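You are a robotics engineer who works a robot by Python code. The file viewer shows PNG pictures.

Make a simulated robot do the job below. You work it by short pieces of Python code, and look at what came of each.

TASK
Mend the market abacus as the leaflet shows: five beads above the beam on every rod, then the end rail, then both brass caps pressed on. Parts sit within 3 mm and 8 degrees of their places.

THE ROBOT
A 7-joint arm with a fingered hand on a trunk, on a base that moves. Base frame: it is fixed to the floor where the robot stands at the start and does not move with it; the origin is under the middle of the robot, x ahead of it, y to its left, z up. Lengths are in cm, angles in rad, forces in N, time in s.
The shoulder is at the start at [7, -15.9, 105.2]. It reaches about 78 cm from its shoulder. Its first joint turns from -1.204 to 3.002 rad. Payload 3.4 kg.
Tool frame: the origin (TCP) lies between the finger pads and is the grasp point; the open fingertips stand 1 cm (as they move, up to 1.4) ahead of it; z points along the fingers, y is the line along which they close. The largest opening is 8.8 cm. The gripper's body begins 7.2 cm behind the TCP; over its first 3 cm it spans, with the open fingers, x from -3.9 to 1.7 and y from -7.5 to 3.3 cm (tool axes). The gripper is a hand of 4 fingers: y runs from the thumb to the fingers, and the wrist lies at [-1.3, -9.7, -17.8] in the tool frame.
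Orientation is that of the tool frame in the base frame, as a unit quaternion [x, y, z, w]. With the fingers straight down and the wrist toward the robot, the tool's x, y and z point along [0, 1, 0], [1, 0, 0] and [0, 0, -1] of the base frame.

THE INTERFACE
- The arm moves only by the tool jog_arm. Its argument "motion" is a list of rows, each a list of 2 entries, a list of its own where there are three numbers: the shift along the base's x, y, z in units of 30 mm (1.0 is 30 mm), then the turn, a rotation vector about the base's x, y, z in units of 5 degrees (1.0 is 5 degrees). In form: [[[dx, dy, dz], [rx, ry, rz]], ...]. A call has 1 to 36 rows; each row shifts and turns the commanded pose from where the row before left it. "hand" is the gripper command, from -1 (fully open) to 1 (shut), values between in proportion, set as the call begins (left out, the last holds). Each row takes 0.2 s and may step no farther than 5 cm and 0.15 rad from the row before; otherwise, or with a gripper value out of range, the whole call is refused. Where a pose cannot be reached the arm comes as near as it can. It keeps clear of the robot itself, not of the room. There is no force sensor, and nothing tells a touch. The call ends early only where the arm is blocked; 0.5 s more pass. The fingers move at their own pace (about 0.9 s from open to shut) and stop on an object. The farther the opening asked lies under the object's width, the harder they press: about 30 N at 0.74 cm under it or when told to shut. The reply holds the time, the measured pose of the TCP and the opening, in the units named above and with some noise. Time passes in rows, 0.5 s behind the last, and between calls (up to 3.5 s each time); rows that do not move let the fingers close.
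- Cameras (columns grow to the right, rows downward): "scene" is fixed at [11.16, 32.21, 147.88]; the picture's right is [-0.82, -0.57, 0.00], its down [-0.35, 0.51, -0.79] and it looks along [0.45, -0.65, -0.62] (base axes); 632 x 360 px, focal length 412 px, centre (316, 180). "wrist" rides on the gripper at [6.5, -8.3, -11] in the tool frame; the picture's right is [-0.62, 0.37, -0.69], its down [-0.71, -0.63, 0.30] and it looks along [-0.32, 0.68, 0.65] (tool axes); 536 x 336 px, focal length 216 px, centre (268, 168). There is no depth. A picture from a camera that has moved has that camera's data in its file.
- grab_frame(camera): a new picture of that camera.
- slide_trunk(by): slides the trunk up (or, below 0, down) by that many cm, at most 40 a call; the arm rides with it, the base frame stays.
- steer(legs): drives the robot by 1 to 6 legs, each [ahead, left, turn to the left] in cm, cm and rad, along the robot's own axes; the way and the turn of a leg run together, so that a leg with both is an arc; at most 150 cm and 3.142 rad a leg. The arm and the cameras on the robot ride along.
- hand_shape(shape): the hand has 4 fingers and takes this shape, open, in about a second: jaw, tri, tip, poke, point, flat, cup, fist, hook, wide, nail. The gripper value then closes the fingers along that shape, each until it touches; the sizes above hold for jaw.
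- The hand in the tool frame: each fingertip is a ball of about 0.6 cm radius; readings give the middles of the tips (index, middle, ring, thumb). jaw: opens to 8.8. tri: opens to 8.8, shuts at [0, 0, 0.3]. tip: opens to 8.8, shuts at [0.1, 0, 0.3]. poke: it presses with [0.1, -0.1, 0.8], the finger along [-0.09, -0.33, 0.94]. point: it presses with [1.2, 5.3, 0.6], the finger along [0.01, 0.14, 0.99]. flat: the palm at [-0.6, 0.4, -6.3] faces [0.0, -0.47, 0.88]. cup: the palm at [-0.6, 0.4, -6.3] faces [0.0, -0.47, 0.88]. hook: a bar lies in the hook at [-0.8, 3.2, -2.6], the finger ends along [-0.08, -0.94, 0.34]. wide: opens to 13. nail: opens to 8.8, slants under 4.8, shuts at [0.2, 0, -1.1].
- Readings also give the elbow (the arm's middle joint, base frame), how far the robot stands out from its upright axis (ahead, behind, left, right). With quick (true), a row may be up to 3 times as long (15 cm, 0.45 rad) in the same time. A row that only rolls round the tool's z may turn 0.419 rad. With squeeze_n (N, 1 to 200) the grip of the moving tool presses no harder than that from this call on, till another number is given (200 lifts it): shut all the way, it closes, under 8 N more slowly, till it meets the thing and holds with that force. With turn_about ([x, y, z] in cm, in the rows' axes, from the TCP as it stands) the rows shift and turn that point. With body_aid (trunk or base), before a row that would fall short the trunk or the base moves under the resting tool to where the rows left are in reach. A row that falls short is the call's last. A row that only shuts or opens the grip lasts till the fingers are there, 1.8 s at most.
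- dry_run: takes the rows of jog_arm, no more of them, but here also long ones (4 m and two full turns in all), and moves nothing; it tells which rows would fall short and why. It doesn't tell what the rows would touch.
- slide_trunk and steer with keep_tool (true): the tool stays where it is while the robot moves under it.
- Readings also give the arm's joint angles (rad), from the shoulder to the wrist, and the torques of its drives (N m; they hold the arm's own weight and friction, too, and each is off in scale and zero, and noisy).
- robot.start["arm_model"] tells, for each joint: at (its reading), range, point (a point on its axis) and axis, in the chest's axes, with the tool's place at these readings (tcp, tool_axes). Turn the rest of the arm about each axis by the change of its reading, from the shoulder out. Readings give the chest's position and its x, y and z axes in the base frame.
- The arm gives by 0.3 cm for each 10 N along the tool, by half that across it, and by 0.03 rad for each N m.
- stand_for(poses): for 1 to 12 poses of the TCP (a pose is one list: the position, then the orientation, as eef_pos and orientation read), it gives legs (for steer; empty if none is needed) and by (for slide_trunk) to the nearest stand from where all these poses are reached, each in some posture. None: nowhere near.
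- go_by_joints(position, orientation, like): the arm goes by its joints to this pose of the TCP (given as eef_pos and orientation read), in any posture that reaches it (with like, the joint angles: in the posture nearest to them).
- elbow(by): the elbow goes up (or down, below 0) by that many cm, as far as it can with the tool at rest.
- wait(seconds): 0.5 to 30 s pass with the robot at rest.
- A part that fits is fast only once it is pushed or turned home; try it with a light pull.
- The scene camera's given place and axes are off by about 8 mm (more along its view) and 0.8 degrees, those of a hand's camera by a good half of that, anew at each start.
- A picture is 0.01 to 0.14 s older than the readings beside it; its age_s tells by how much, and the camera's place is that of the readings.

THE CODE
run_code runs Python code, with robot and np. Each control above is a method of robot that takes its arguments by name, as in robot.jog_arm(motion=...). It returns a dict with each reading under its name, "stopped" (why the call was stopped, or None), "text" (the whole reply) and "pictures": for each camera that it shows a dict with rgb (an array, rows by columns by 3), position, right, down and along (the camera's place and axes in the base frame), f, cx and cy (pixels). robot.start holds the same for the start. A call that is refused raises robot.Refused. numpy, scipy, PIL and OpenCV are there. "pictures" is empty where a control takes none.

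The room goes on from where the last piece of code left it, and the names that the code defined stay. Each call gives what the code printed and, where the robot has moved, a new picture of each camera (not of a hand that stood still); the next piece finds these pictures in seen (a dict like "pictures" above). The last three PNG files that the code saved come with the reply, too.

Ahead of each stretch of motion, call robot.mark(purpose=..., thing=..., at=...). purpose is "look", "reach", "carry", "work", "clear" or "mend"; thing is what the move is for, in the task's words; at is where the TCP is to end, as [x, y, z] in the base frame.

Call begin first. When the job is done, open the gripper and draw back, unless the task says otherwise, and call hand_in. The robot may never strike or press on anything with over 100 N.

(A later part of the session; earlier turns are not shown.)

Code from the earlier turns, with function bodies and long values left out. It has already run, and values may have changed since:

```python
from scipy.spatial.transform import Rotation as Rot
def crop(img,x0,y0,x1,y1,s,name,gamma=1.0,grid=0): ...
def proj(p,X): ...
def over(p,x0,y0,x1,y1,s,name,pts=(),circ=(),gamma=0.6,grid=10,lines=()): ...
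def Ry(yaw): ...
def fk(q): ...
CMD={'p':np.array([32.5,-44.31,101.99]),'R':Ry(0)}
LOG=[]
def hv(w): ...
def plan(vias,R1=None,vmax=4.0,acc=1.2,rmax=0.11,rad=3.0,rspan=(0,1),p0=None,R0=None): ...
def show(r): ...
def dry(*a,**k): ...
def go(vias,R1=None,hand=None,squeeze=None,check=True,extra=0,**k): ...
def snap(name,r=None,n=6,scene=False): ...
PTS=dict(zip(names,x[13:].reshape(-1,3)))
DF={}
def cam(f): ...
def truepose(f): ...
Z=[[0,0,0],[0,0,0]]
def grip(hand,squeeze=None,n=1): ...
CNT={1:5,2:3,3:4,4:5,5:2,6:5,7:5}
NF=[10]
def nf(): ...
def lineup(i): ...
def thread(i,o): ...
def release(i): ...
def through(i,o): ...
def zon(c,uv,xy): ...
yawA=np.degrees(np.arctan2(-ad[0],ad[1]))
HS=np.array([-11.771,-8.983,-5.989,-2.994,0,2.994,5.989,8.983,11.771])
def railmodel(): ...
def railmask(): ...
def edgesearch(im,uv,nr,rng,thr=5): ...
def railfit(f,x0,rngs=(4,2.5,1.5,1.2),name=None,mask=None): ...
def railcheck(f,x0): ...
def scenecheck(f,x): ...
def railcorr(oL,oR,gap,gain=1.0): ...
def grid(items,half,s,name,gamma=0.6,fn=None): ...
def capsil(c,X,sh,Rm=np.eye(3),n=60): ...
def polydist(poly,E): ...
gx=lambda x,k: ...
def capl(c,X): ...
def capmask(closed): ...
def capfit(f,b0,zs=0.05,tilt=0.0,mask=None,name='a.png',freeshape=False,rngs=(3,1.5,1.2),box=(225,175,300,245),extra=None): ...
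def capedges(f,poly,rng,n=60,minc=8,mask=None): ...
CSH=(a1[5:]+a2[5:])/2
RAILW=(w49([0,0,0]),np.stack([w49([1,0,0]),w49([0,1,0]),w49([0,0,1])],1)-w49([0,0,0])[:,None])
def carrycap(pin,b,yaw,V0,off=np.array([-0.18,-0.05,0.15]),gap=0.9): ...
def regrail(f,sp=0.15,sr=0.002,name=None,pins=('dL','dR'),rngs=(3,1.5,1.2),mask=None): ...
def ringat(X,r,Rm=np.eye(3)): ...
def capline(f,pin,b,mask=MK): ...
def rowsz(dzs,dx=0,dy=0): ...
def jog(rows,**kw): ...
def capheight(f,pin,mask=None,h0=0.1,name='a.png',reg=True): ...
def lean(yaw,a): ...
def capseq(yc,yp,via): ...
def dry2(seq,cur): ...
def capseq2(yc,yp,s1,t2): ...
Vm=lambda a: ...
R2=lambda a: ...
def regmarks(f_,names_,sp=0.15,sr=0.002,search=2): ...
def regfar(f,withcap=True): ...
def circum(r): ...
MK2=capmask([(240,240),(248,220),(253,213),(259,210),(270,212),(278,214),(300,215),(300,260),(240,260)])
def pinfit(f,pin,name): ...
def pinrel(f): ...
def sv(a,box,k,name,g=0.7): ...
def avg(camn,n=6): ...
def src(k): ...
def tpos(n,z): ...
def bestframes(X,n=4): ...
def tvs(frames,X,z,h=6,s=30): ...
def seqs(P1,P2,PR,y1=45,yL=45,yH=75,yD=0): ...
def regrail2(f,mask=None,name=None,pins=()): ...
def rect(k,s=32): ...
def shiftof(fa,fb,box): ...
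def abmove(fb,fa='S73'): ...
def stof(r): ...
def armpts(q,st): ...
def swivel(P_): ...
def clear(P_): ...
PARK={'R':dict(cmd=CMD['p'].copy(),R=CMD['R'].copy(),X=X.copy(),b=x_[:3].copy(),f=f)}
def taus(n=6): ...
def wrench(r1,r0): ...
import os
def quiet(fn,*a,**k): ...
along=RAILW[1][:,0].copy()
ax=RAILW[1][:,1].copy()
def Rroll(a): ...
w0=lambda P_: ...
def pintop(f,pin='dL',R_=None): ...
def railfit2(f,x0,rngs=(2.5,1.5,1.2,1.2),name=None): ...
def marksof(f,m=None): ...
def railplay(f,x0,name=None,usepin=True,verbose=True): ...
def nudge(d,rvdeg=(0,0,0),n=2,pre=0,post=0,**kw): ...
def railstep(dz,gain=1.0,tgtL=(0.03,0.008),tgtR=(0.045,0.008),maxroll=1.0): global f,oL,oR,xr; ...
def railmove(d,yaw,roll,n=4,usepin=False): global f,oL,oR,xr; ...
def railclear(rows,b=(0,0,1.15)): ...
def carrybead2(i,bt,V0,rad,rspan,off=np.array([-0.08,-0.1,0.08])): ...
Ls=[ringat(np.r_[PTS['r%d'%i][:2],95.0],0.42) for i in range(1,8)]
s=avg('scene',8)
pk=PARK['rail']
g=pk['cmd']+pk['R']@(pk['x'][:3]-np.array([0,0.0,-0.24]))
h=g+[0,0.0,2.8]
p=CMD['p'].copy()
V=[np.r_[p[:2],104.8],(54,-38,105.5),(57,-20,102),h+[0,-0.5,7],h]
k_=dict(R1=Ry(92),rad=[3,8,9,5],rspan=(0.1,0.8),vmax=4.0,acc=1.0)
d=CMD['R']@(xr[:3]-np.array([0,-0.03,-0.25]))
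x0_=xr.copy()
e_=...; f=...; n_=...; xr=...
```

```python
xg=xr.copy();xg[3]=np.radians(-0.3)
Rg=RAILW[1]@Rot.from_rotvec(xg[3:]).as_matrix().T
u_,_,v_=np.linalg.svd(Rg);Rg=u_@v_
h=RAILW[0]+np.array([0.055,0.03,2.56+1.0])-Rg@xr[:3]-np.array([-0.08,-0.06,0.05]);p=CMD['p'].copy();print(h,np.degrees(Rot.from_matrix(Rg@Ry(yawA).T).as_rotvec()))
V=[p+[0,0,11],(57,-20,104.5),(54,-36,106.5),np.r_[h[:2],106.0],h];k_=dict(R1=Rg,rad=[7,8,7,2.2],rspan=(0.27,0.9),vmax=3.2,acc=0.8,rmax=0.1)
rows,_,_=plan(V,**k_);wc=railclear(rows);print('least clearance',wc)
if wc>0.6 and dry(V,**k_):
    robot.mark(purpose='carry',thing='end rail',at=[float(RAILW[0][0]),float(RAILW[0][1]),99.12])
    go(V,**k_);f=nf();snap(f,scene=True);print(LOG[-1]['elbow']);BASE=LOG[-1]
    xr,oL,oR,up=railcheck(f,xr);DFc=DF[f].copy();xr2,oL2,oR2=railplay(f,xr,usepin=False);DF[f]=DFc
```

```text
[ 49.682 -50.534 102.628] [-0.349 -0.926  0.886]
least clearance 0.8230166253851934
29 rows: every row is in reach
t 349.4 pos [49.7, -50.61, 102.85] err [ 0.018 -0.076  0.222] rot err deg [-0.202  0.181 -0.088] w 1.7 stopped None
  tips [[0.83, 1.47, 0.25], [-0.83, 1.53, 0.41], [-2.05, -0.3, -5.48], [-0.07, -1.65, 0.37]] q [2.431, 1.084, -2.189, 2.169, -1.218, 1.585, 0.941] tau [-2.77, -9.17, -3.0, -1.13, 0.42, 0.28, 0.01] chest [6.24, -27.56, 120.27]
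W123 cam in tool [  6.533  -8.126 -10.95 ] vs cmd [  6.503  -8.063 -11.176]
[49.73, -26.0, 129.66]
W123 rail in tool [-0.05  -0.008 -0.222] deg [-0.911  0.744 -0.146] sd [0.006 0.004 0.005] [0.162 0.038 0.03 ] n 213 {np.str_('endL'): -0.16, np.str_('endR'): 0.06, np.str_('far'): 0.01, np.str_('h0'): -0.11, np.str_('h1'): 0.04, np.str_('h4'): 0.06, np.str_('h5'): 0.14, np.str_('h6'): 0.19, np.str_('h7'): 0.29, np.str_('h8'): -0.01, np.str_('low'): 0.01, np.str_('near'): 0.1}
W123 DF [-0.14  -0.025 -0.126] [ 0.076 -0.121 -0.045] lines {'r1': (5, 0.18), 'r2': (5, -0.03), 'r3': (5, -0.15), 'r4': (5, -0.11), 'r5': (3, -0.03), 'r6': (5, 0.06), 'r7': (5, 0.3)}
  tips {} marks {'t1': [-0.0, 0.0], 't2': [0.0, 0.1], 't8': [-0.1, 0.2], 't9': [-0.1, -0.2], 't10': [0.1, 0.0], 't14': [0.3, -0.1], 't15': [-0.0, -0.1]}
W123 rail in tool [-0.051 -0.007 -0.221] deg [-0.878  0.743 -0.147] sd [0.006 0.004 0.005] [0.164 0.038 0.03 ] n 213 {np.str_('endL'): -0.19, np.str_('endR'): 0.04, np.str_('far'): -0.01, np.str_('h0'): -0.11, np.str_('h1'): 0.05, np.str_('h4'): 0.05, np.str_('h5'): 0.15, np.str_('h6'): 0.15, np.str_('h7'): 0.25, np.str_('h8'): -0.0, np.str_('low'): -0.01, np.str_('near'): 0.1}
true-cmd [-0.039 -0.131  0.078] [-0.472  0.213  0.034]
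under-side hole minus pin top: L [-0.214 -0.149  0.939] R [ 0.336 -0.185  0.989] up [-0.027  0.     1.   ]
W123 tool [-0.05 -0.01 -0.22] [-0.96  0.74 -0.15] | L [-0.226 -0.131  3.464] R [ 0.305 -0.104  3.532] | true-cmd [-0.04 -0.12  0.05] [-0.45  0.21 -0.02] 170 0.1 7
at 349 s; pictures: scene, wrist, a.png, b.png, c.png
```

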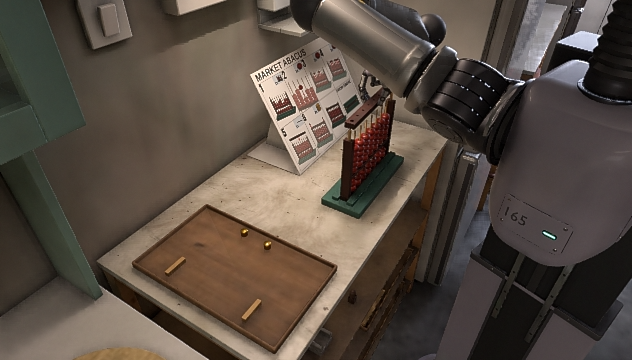

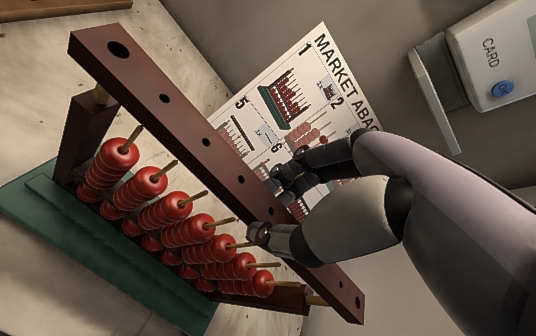

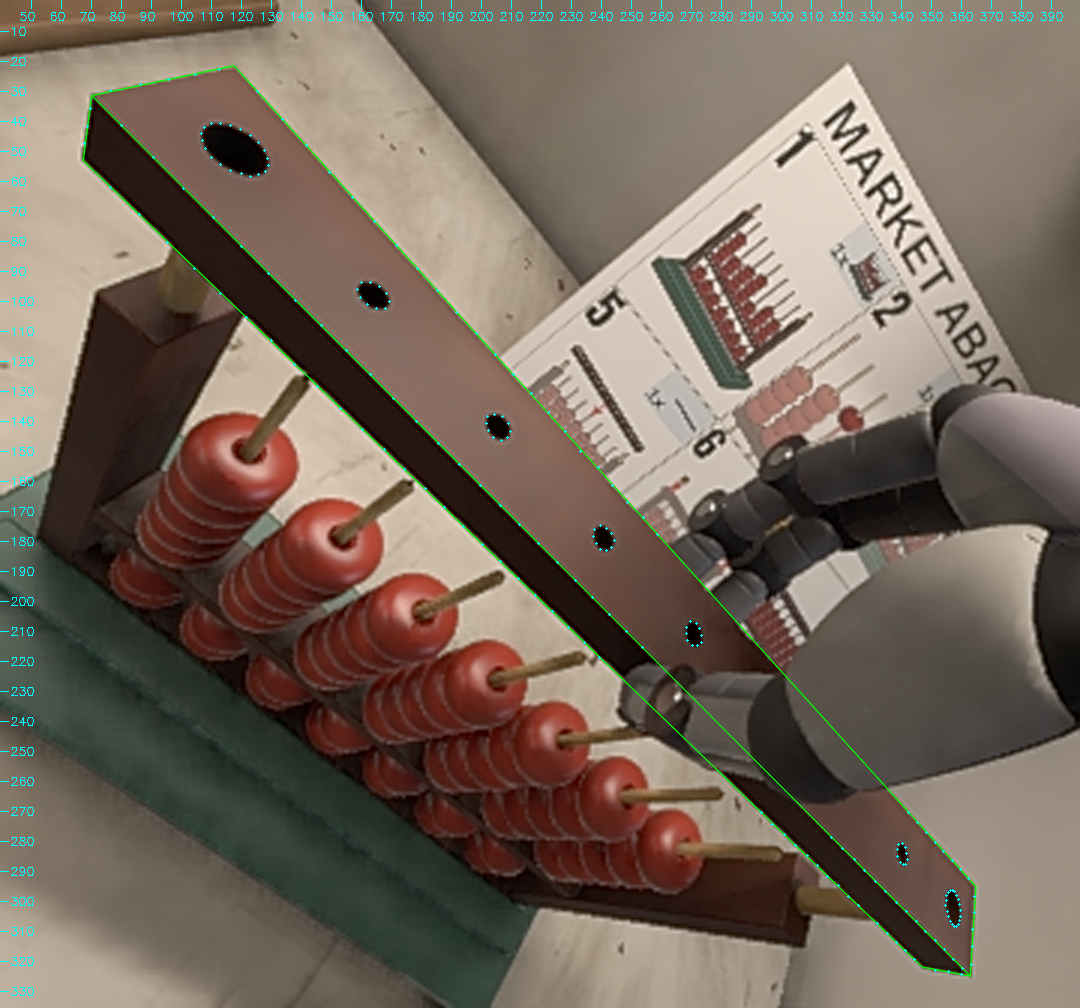

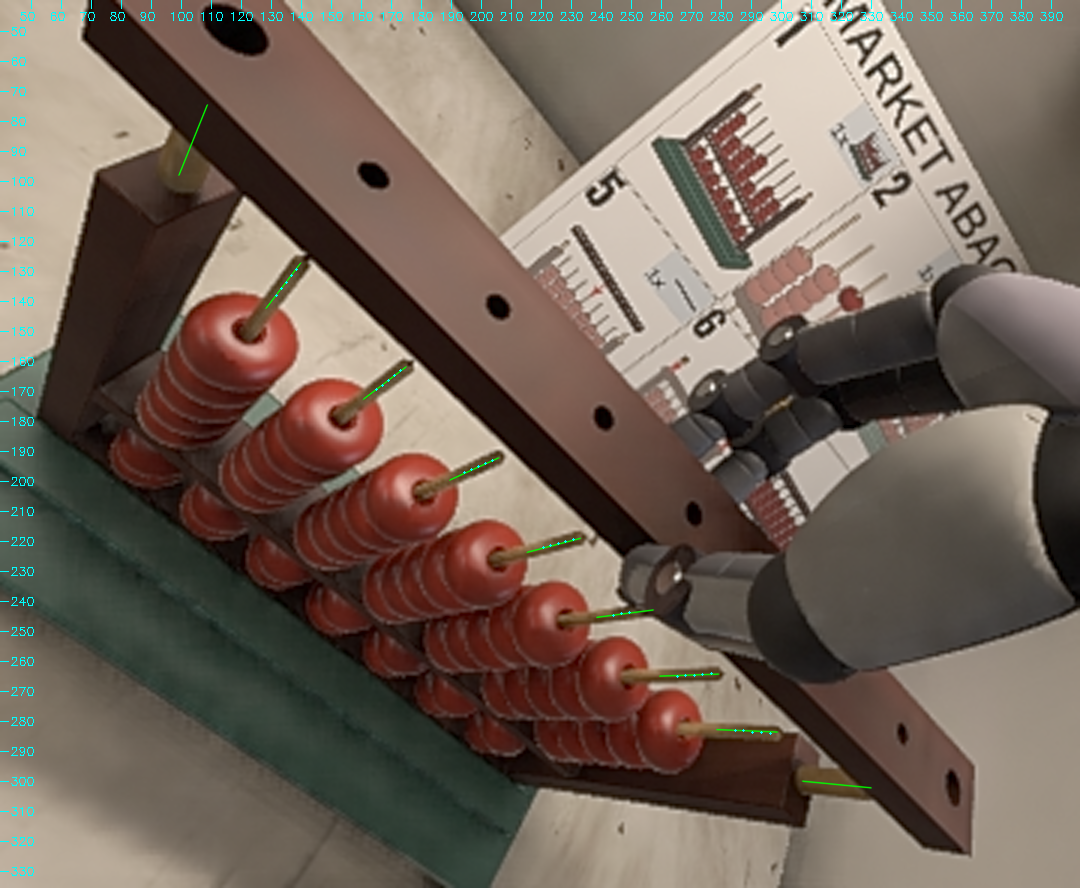

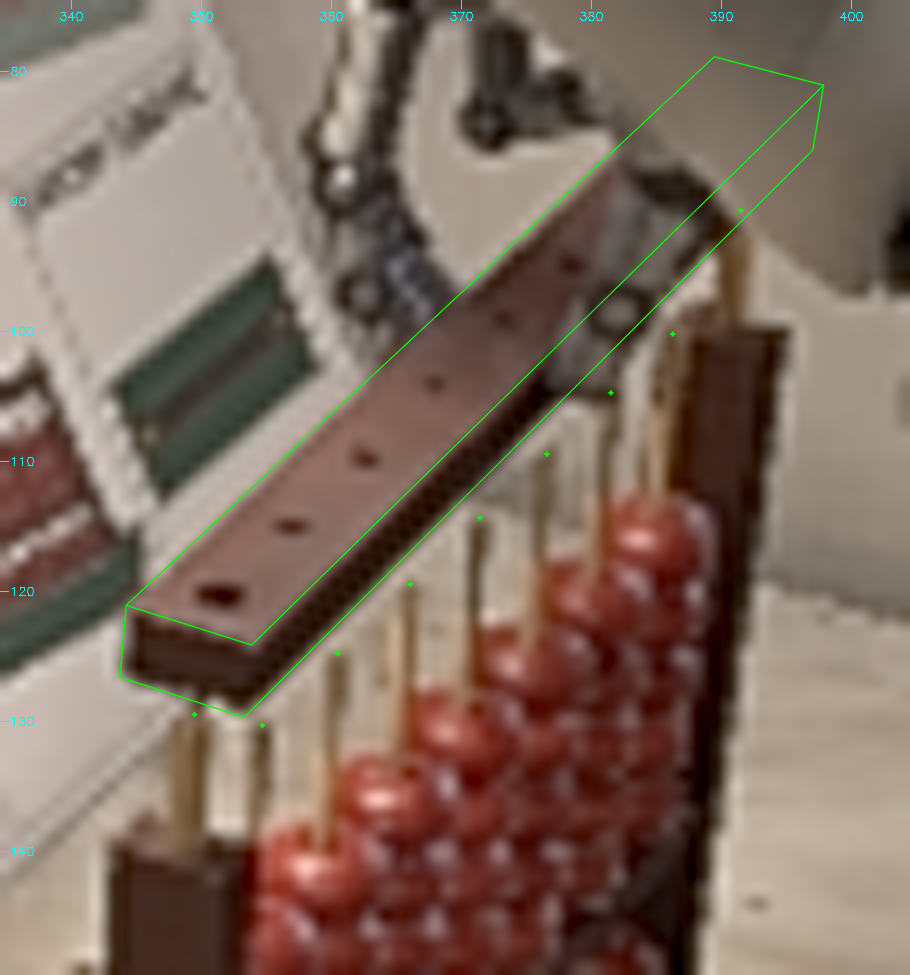

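```python
def railgo(d,yaw=0,roll=0,pitch=0,vmax=0.35,acc=0.25,first=None,usepin=False):
    global f,xr,oL,oR
    Rn=Rot.from_rotvec(np.radians(ax*roll+along*pitch+np.array([0,0,yaw]))).as_matrix()@CMD['R'];p=CMD['p'].copy();d=np.array(d,float)
    V=[p+d] if first is None else [p+[d[0],d[1],first],p+d]
    go(V,R1=Rn,vmax=vmax,acc=acc,rad=0.05,rspan=(0,1) if first is None else (0,0.3))
    f0=f;f=nf();snap(f,n=8);DF[f]=DF[f0].copy()
    xr,oL,oR=railplay(f,xr,name='a.png',usepin=usepin);wrench(LOG[-1],BASE)
railgo([0.0,0.125,-0.68],yaw=-1.26,roll=0.17)
DFa=DF[f].copy();quiet(railcheck,f,xr);x_,w_,n_,e_=railfit2(f,xr);print('with rods: L',(w_([HS[8],0,0.7])-PTS['dL']).round(3),'R',(w_([HS[0],0,0.7])-PTS['dR']+[0,0.065,0]).round(3));os.remove('b.png')
```

```text
t 350.4 pos [49.97, -50.47, 102.07] err [ 0.288 -0.061  0.122] rot err deg [-0.441  0.254 -0.207] w 1.79 stopped None
  tips [[0.83, 1.47, 0.25], [-0.79, 1.47, 0.28], [-2.05, -0.3, -5.48], [0.04, -1.61, 0.25]] q [2.431, 1.077, -2.164, 2.182, -1.201, 1.555, 0.946] tau [-2.12, -9.24, -2.91, -1.08, 0.54, 0.28, 0.09] chest [6.24, -27.56, 120.27]
W124 cam in tool [  6.542  -8.458 -11.171] vs cmd [  6.584  -8.094 -11.278]
W124 tool [ 0.   -0.01 -0.24] [-0.7   0.04  0.83] | L [0.265 0.099 2.724] R [-0.152  0.086  3.013] | true-cmd [-0.01 -0.07  0.08] [-0.46  0.29 -0.07] 172 0.1 7
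force by the hand [ 0.8 -0.  -0.4] sd [0.7 0.4 1.2] res [ 0.8  0.1 -0.2  0.6  0.4 -0.6  1.9]
with rods: L [0.265 0.09  0.917] R [-0.132  0.077  1.19 ]
at 350 s; pictures: scene, wrist, a.png
```

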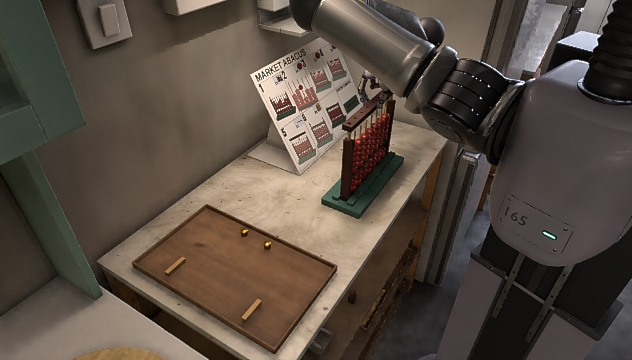

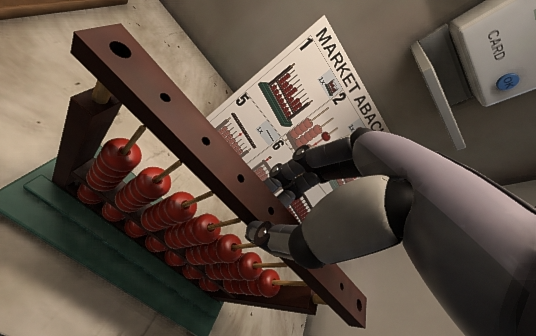

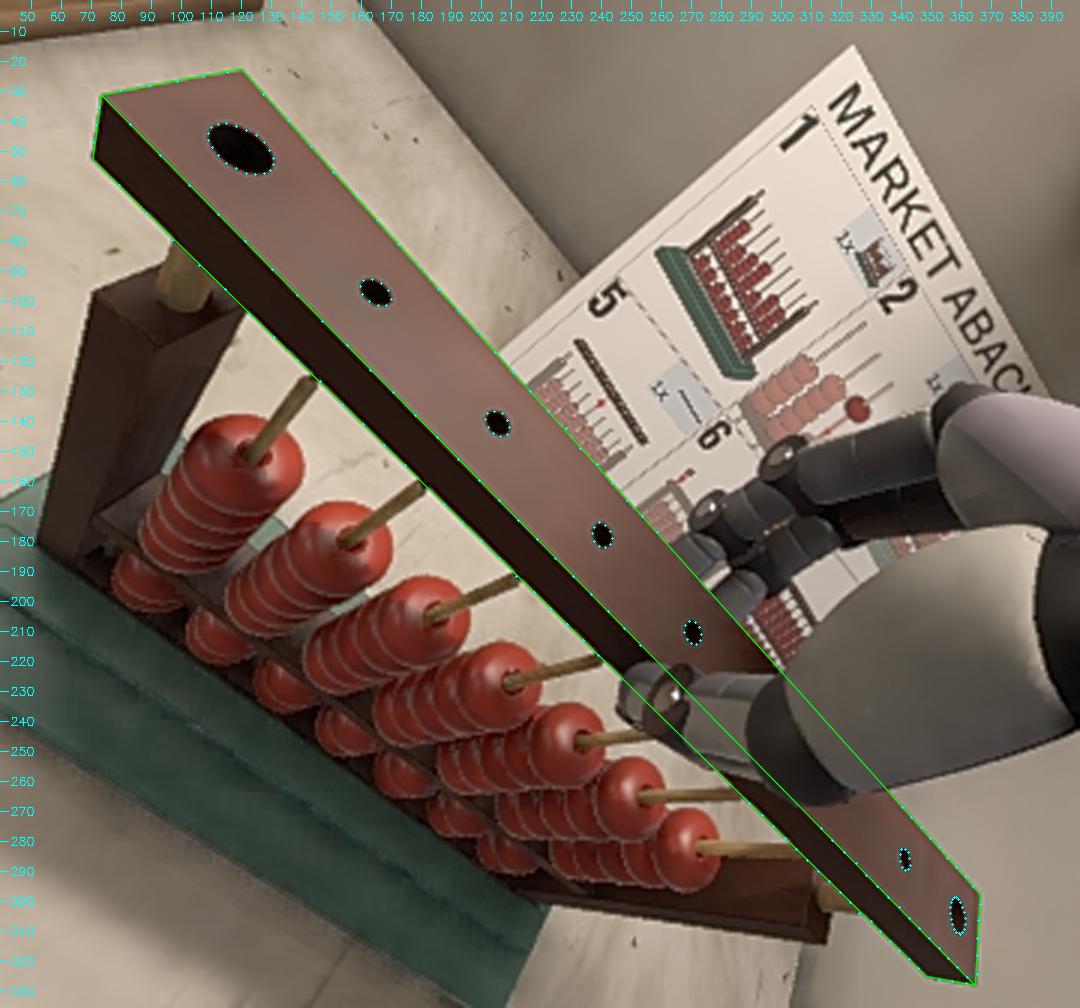

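```python
for j in range(3):
    f0=f;f=nf();quiet(snap,f,n=6);DF[f]=DF[f0].copy();xr,oL,oR=railplay(f,xr,usepin=False)
```

```text
W125 tool [ 0.   -0.02 -0.24] [-0.7   0.04  0.83] | L [0.258 0.105 2.73 ] R [-0.156  0.091  3.025] | true-cmd [-0.02 -0.07  0.08] [-0.48  0.28 -0.07] 172 0.1 8
W126 tool [ 0.   -0.02 -0.25] [-0.72  0.04  0.82] | L [0.254 0.094 2.743] R [-0.163  0.08   3.029] | true-cmd [-0.02 -0.08  0.09] [-0.46  0.28 -0.07] 172 0.1 7
W127 tool [ 0.   -0.02 -0.24] [-0.72  0.04  0.83] | L [0.265 0.103 2.721] R [-0.154  0.089  3.011] | true-cmd [-0.01 -0.07  0.07] [-0.46  0.29 -0.08] 172 0.1 7
at 350 s; pictures: none, as the robot has not moved
```

```python
railgo([-0.015,-0.085,-0.08],yaw=1.1,roll=0.7,vmax=0.05,acc=0.05)
```

```text
t 351.7 pos [49.71, -50.55, 102.15] err [ 0.043 -0.056  0.282] rot err deg [-0.262  0.324 -0.326] w 1.82 stopped None
  tips [[0.83, 1.47, 0.25], [-0.79, 1.47, 0.28], [-2.05, -0.3, -5.48], [0.04, -1.61, 0.25]] q [2.44, 1.098, -2.175, 2.164, -1.208, 1.58, 0.942] tau [-1.7, -8.22, -3.27, -1.46, 0.46, 0.44, 0.08] chest [6.24, -27.55, 120.27]
W128 cam in tool [  6.652  -8.258 -10.897] vs cmd [  6.69   -8.112 -11.198]
W128 tool [ 0.01 -0.02 -0.25] [-0.52  0.02  0.95] | L [0.037 0.043 2.832] R [-0.076  0.037  2.818] | true-cmd [-0.07 -0.05  0.1 ] [-0.41  0.27 -0.31] 173 0.1 7
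force by the hand [0.4 0.6 0.4] sd [0.7 0.4 1.2] res [ 1.5  1.8 -0.9 -0.6  0.1 -0.   1.1]
at 352 s; pictures: scene, wrist, a.png
```

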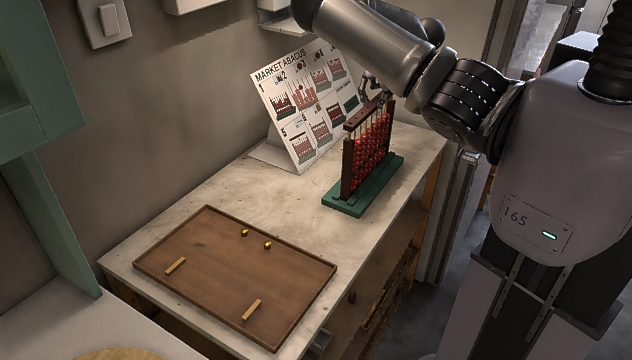

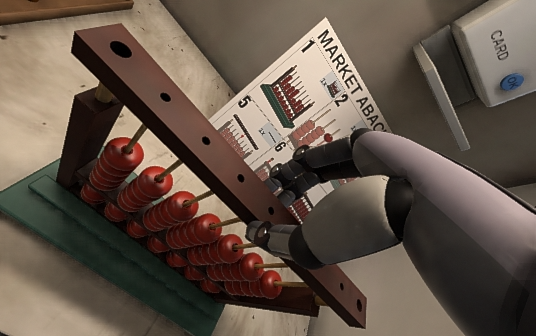

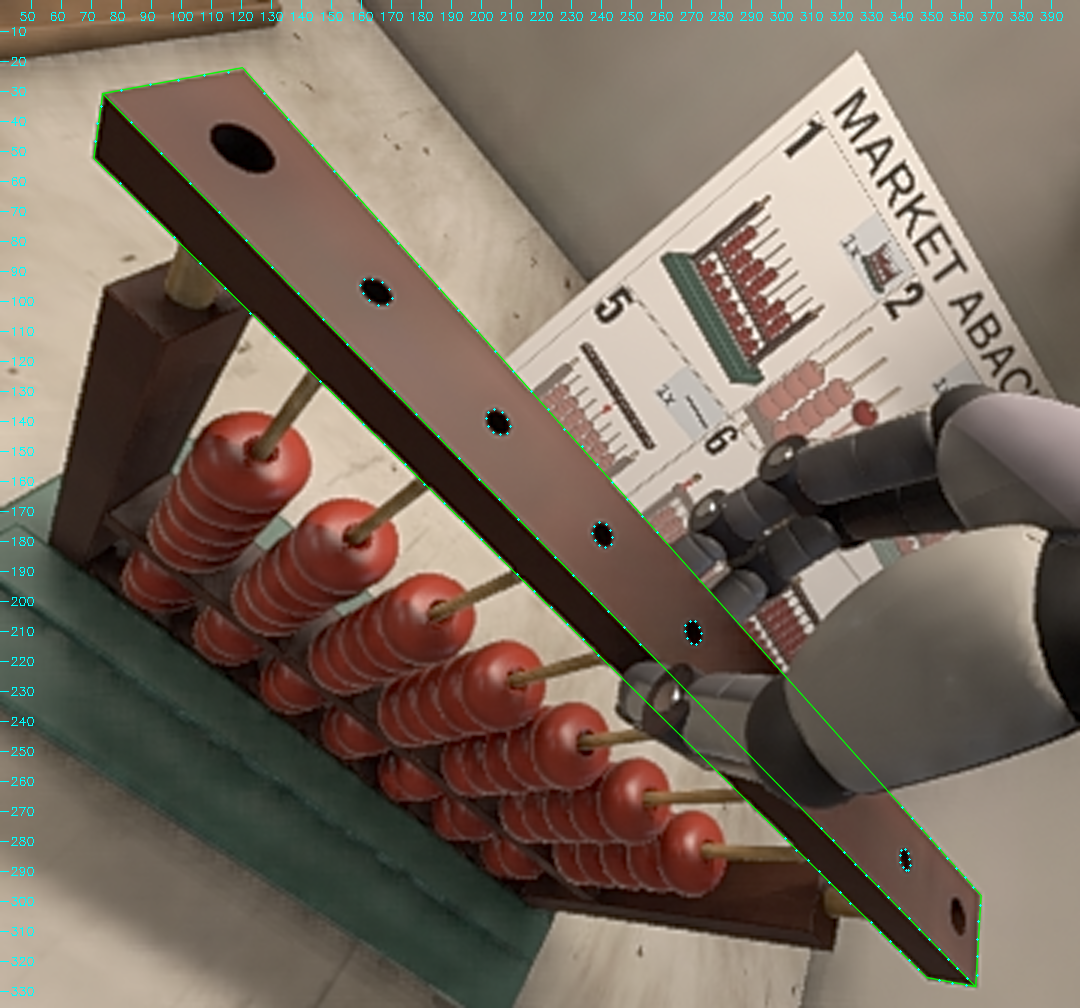

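```python
railgo([0.05,-0.03,-1.0],yaw=0.28,first=-0.08,vmax=0.25,acc=0.15)
```

```text
t 353.1 pos [49.87, -50.51, 101.1] err [0.153 0.014 0.232] rot err deg [-0.267  0.32  -0.037] w 1.87 stopped None
  tips [[0.7, 1.45, 0.27], [-0.79, 1.47, 0.28], [-2.05, -0.3, -5.48], [0.04, -1.61, 0.25]] q [2.447, 1.112, -2.154, 2.157, -1.194, 1.566, 0.923] tau [-1.85, -8.36, -3.06, -1.43, 0.52, 0.33, 0.01] chest [6.25, -27.56, 120.27]
W129 cam in tool [  6.694  -8.334 -11.028] vs cmd [  6.753  -8.107 -11.277]
W129 tool [-0.01 -0.05 -0.27] [-0.98  0.4   1.13] | L [0.066 0.063 1.998] R [0.08  0.064 1.814] | true-cmd [0.   0.02 0.17] [-0.39  0.29 -0.1 ] 171 0.1 6
force by the hand [ 0.9 -0.1 -0.6] sd [0.7 0.4 1.2] res [ 1.1  1.3 -0.6 -0.2  0.1  0.3 -0. ]
at 353 s; pictures: scene, wrist, a.png
```

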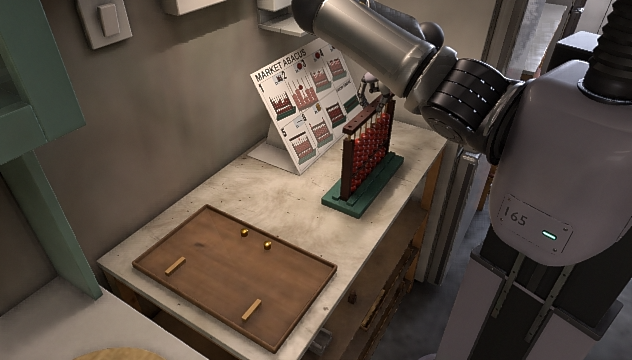

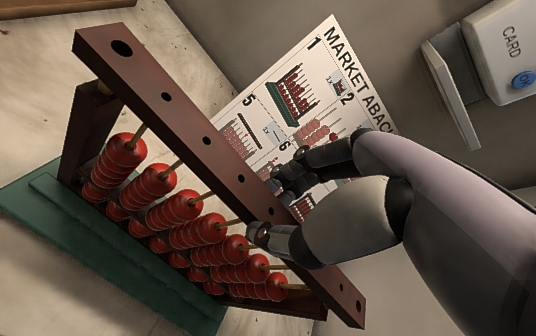

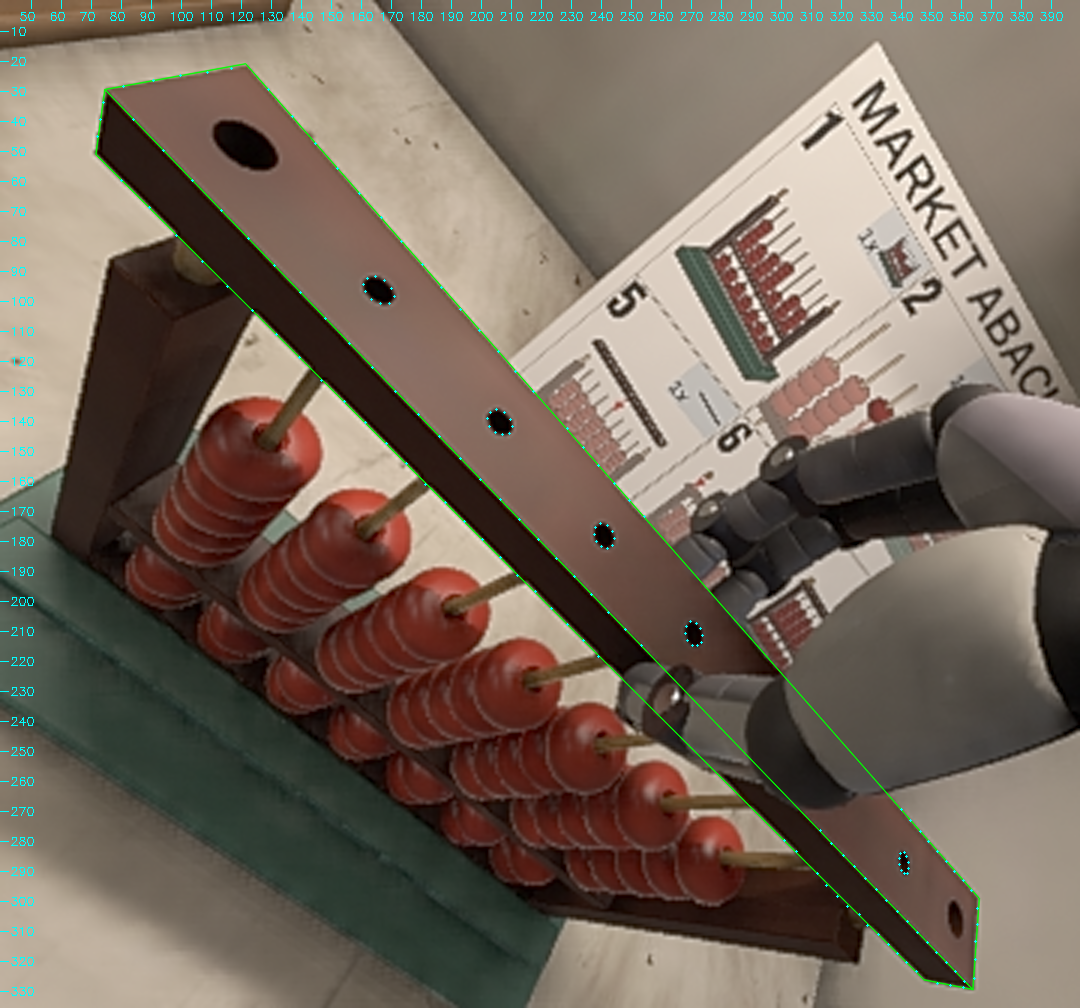

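```python
robot.mark(purpose='work',thing='end rail',at=[float(RAILW[0][0]),float(RAILW[0][1]),99.12])
railgo([-0.04,-0.06,-2.0],first=-0.1,vmax=0.35,acc=0.2,usepin=True)
```

```text
t 354.8 pos [49.75, -50.63, 99.05] err [ 0.073 -0.046  0.182] rot err deg [-0.267  0.32  -0.037] w 1.86 stopped None
  tips [[0.7, 1.45, 0.27], [-0.79, 1.47, 0.28], [-2.05, -0.3, -5.48], [0.04, -1.61, 0.25]] q [2.503, 1.131, -2.145, 2.149, -1.168, 1.525, 0.881] tau [-1.84, -8.35, -2.62, -0.99, 0.32, 0.01, -0.05] chest [6.26, -27.55, 120.24]
W130 cam in tool [  6.59   -8.268 -11.188] vs cmd [  6.595  -8.126 -11.389]
W130 tool [-0.01 -0.06 -0.29] [-0.84 -0.2   1.12] | L [-0.021 -0.044 -0.004] R [ 0.017 -0.044  0.024] | true-cmd [-0.02 -0.03  0.25] [-0.3   0.29 -0.05] 163 0.1 8
force by the hand [ 0.2 -0.6 -2.8] sd [0.7 0.4 1.2] res [ 0.8  0.1 -0.3  0.1  0.   0.2 -0.5]
at 355 s; pictures: scene, wrist, a.png
```

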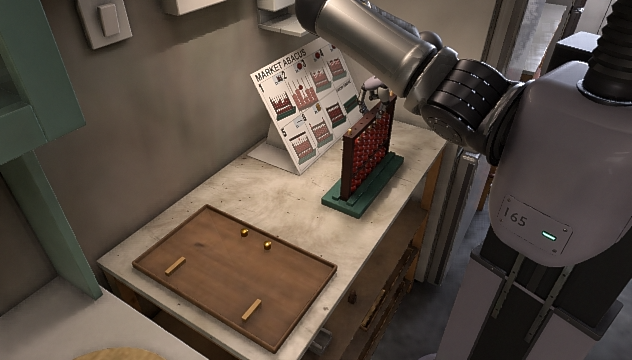

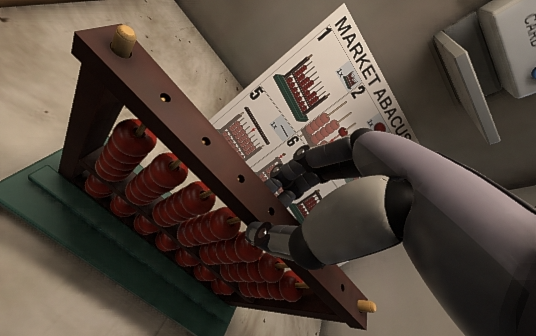

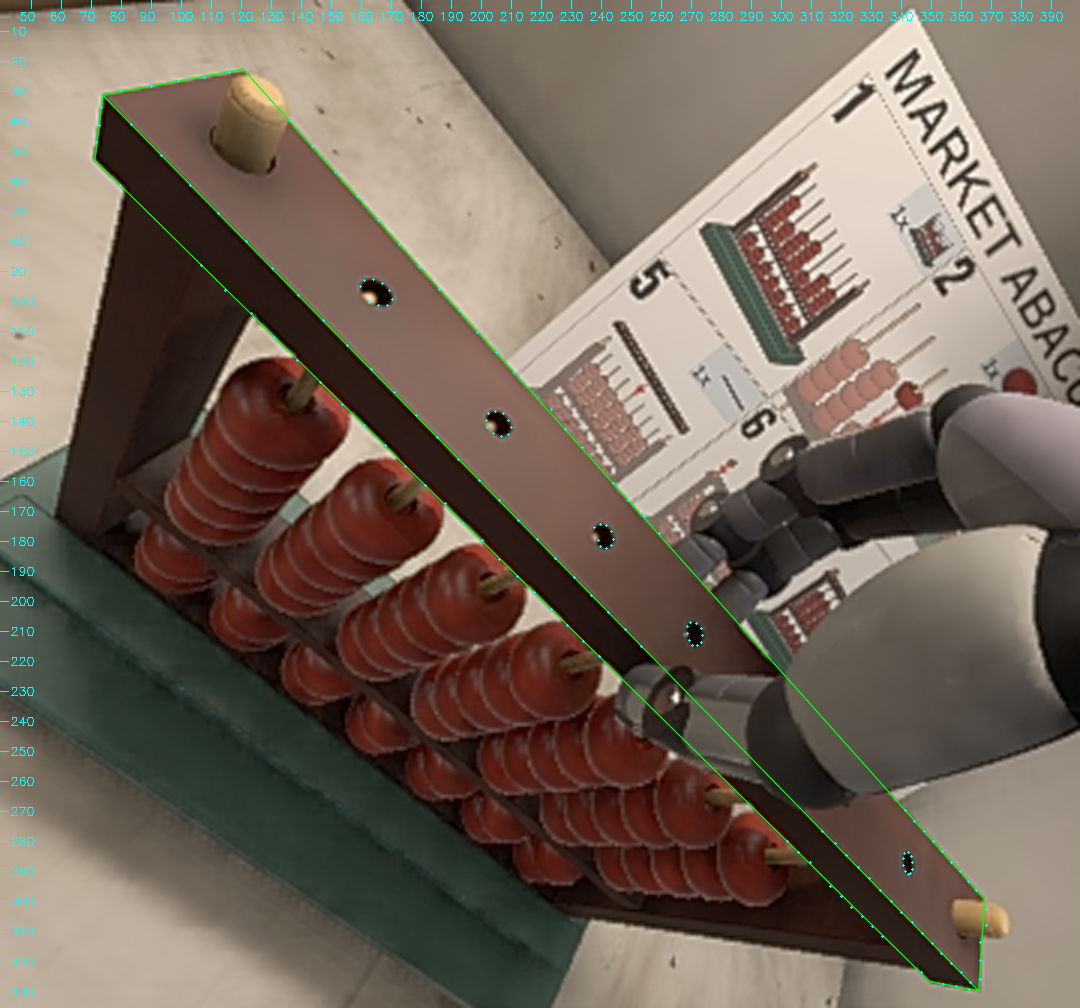

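```python
def reachcap(key,V0,rad,rspan,pre=2):
    global f
    pk=PARK[key];g=pk['cmd']+pk['R']@np.array([pk['b'][0]-0.0,pk['b'][1]-0.08,0])+[0,0,0.1];h=g+[0,0,2.4]
    V=V0+[h+[0,-0.5,6],h];k_=dict(R1=pk['R'],rad=rad+[4.5],rspan=rspan,vmax=4.0,acc=1.0)
    rows,p_,R_=plan(V,**k_);rows=[Z]*pre+rows
    t_=robot.dry_run(motion=rows+rowsz([-1.2,-1.2]))['text'].split('\nfingertips')[0];print(len(rows),t_)
    if not t_.startswith('every'): return None
    robot.mark(purpose='reach',thing='brass cap',at=[float(a) for a in g])
    r=robot.jog_arm(motion=rows,hand=hv(3.5));CMD['p']=p_;CMD['R']=R_;LOG.append(r);show(r)
    f=nf();snap(f,scene=True);zc=r['eef_pos'][2]-0.03-78.66
    x_,X,_=capfit(f,[0.0,0.08,zc],zs=0.001,name='a.png',rngs=(4,2.5,1.5,1.2),box=(210,180,285,250));return x_
p=CMD['p'].copy()
x_=reachcap('L',[np.r_[p[:2],104.8],(55,-38,105.5),(57,-25,101)],[3,7,7],(0.15,0.6))
```

```text
19 every row is in reach
t 360.5 pos [55.93, -16.05, 82.32] err [0.095 0.048 0.17 ] rot err deg [-0.408 -0.062 -0.055] w 3.44 stopped None
  tips [[0.76, 2.26, 0.28], [-0.85, 2.39, 0.37], [-2.07, -0.65, -4.74], [0.08, -2.45, 0.36]] q [1.866, 0.562, -0.724, 2.122, -0.571, 1.08, 0.545] tau [9.49, -2.26, -1.68, -0.01, 0.11, 0.5, 0.06] chest [6.23, -27.55, 120.44]
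W131 cam in tool [  6.519  -8.312 -11.009] vs cmd [  6.571  -8.16  -11.17 ]
W131 cap in tool [0.01  0.084 3.63 ] tilt deg [0. 0.] shape [0.775 1.288 0.315] n 73 rms 1.0 world [ 56.036 -16.245  78.614]
at 361 s; pictures: scene, wrist, a.png
```

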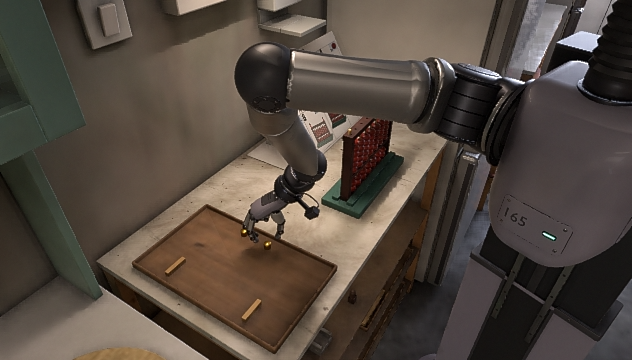

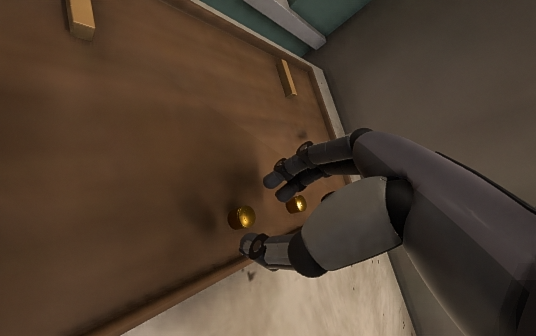

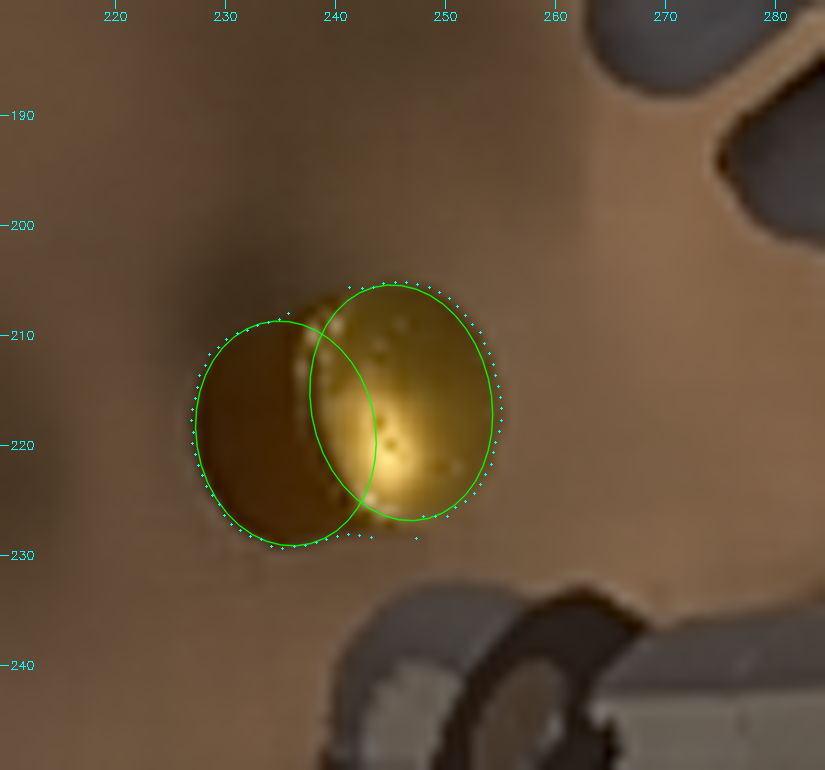

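```python
def takecap(x_):
    global f
    d=CMD['R']@(x_[:3]-np.array([0.0,0.08,1.22]));go([CMD['p']+d],vmax=1.1,acc=0.5);f=nf();snap(f)
    zc=LOG[-1]['eef_pos'][2]-0.03-78.66
    x1,X,_=capfit(f,[0.0,0.08,zc],zs=0.001,name='b.png');x2,_,_=capfit(f,[0.0,0.08,zc],zs=1,name=None)
    if abs(x1[0])<0.15 and abs(x1[1]-0.08)<0.25 and 1.05<zc<1.38:
        grip(1,10);f=nf();snap(f);zc=(zc+LOG[-1]['eef_pos'][2]-0.03-78.66)/2;print(circum(LOG[-1]))
        x1,X,_=capfit(f,[0.0,0.08,zc],zs=0.001,mask=MK2,name='a.png');return x1
xc=takecap(x_)
```

```text
t 361.9 pos [55.81, -16.25, 80.03] err [-0.021 -0.162  0.29 ] rot err deg [-0.408 -0.062 -0.055] w 3.44 stopped None
  tips [[0.76, 2.26, 0.28], [-0.85, 2.39, 0.37], [-2.07, -0.65, -4.74], [0.08, -2.45, 0.36]] q [1.791, 0.6, -0.649, 2.061, -0.532, 1.077, 0.515] tau [8.66, -1.37, -1.13, -0.12, 0.31, 0.41, 0.01] chest [6.23, -27.55, 120.44]
W132 cam in tool [  6.826  -8.055 -10.972] vs cmd [  6.791  -8.128 -11.25 ]
W132 cap in tool [0.023 0.081 1.34 ] tilt deg [0. 0.] shape [0.775 1.288 0.315] n 61 rms 0.62 world [ 55.879 -16.026  78.558]
W132 cap in tool [0.071 0.03  1.266] tilt deg [0. 0.] shape [0.775 1.288 0.315] n 61 rms 0.56 world [ 55.809 -16.021  78.632]
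t 363.6 pos [55.81, -16.24, 80.01] err [-0.021 -0.152  0.27 ] rot err deg [-0.408 -0.062 -0.055] w 0.92 stopped None
  tips [[0.79, 1.01, 0.37], [-0.79, 1.01, 0.3], [-2.11, -0.63, -4.98], [0.0, -0.99, 0.18]] q [1.791, 0.6, -0.649, 2.059, -0.532, 1.077, 0.515] tau [9.08, -1.81, -1.37, 0.17, 0.24, 0.42, 0.04] chest [6.23, -27.55, 120.44]
W133 cam in tool [  6.826  -8.055 -10.982] vs cmd [  6.799  -8.121 -11.24 ]
(array([-0.   ,  0.166]), np.float64(1.156025))
W133 cap in tool [-0.054  0.321  1.33 ] tilt deg [-0.  0.] shape [0.775 1.288 0.315] n 31 rms 1.15 world [ 56.115 -15.916  78.559]
at 364 s; pictures: scene, wrist, b.png, a.png
```

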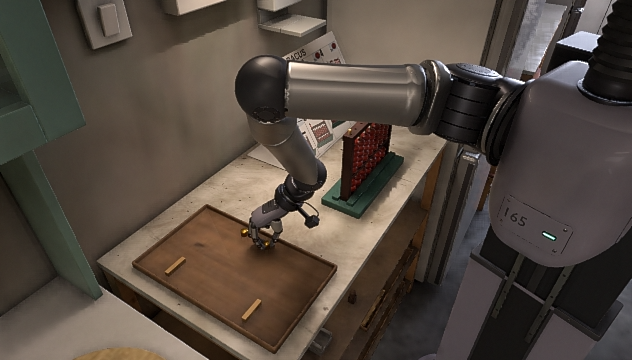

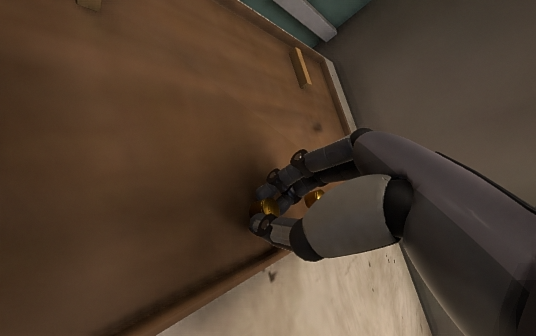

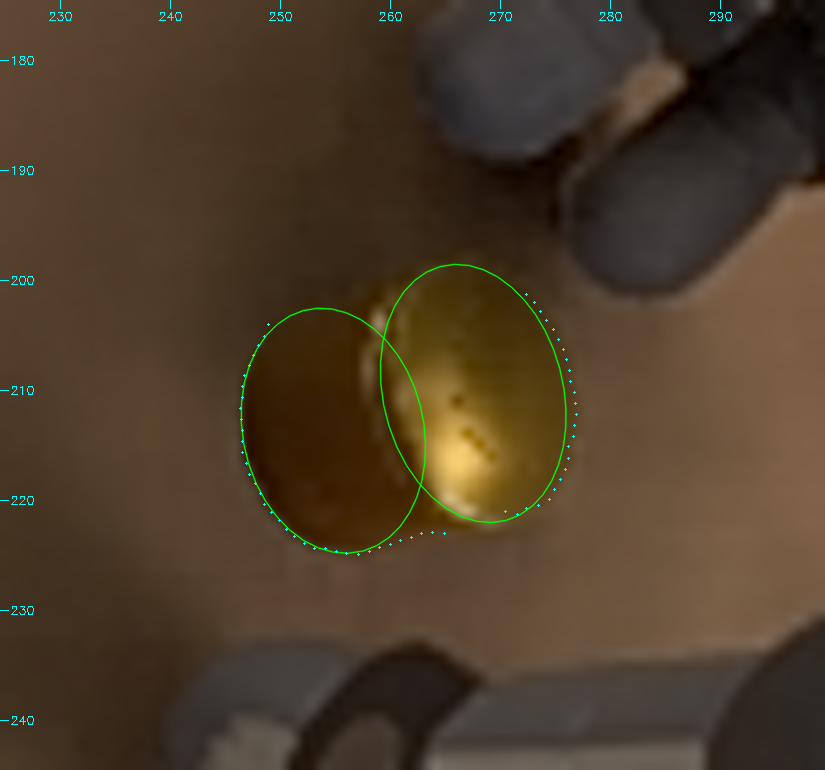

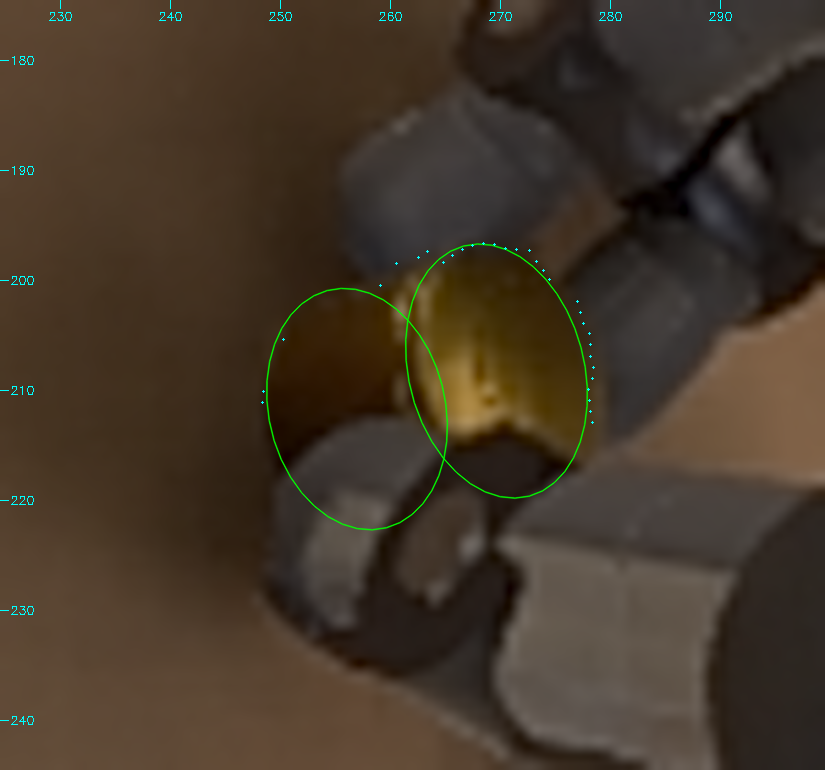

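```python
bC=np.array([0.01,0.21,1.22]);T=PTS['dL'];off=np.array([-0.05,-0.08,0.12])
h=T+[0,0,0.55]-Ry(40)@bC-off;p=CMD['p'].copy()
V=[p+[0,0,12],(54.5,-26,105),np.r_[h[:2],105.6],h];k_=dict(R1=Ry(40),rad=[8,8,2.4],vmax=3.6,acc=0.8)
if dry(V+[h-[0,0,2.6]],**dict(k_,rad=[8,8,2.4,0.1])) and dry(V,**k_):
    robot.mark(purpose='carry',thing='brass cap',at=[float(a) for a in T+[0,0,0.1]])
    go(V,**k_);f=nf();snap(f,scene=True,n=10);BASE=LOG[-1];print(circum(LOG[-1]))
    E,L=regrail2(f,pins=('dL',));pt,Rt=truepose(f);print('true-cmd',pt-CMD['p'],'pin in tool',Rt.T@(T-pt))
    for z_ in (1.1,1.2,1.3):
        x_,X,_=quiet(capfit,f,[0,0.2,z_],zs=0.001,mask=MK2,name=None);print(z_,'cap in tool',x_[:3].round(3),'cap-pin',(X-T).round(3))
    x_,X,_=quiet(capfit,f,[0,0.2,1.2],zs=0.001,mask=MK2,name=None)
    Ls=[ringat(X,CSH[0]),ringat(X+[0,0,CSH[1]],CSH[0]),ringat(T-[0,0,0.2],0.4),ringat(T-[0,0,1.16],0.4)]
    over(cam(f),222,185,292,240,15,'a.png',lines=Ls,gamma=0.6,grid=5)
    uv=proj(cam('S'+f[1:]),T).astype(int);over(cam('S'+f[1:]),uv[0]-15,uv[1]-20,uv[0]+15,uv[1]+12,24,'b.png',lines=Ls,gamma=0.7,grid=5)
```

```text
17 rows: every row is in reach
17 rows: every row is in reach
t 367.7 pos [49.04, -39.11, 102.36] err [ 0.03  -0.228  0.145] rot err deg [-0.305 -0.111 -0.055] w 0.57 stopped None
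  tips [[0.75, 0.88, 0.38], [-0.79, 1.01, 0.3], [-2.14, -0.44, -5.52], [-0.02, -0.99, 0.33]] q [2.506, 0.782, -2.049, 2.307, -1.55, 1.539, 0.482] tau [0.27, -8.22, -2.1, -1.55, 0.24, 0.41, 0.06] chest [6.17, -27.67, 120.38]
W134 cam in tool [  6.604  -8.15  -11.18 ] vs cmd [  6.478  -8.246 -11.305]
(array([-0.089,  0.132]), np.float64(1.123894296096845))
W134 DF [-0.175 -0.089  0.003] [ 0.01  -0.018 -0.016] {'endL': (8, 0.02), 'far': (14, -0.12), 'near': (17, 0.06)} pin None marks {'t1': [-0.0, -0.0], 't2': [0.0, -0.2], 't3': [-0.1, -0.1], 't4': [0.1, 0.1], 't5': [0.1, -0.0], 't6': [0.0, -0.0], 't7': [-0.1, -0.0], 't8': [-0.0, 0.1], 't10': [-0.2, -0.3], 't11': [-0.1, 0.3], 't12': [0.3, 0.1]}
shift along the rail 0.02
W134 DF [-0.182 -0.088 -0.014] [ 0.011 -0.002 -0.026] {'endL': (8, 0.02), 'far': (13, -0.01), 'h6': (10, 0.08), 'h7': (9, 0.11), 'near': (17, 0.19)} pin [-0.17] marks {'t1': [-0.0, -0.0], 't2': [-0.0, -0.2], 't3': [-0.1, -0.0], 't4': [0.1, 0.1], 't5': [-0.0, -0.0], 't6': [0.0, -0.0], 't7': [-0.1, -0.0], 't8': [-0.0, 0.1], 't10': [-0.2, -0.3], 't11': [-0.1, 0.3], 't12': [0.3, 0.1]}
true-cmd [-0.012 -0.197  0.132] pin in tool [0.137 0.26  1.781]
1.1 cap in tool [-0.027  0.11   1.1  ] cap-pin [-0.012 -0.217  0.682]
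1.2 cap in tool [-0.079  0.19   1.2  ] cap-pin [ 0.083 -0.206  0.582]
1.3 cap in tool [-0.129  0.274  1.3  ] cap-pin [ 0.18  -0.192  0.483]
at 368 s; pictures: scene, wrist, a.png, b.png
```

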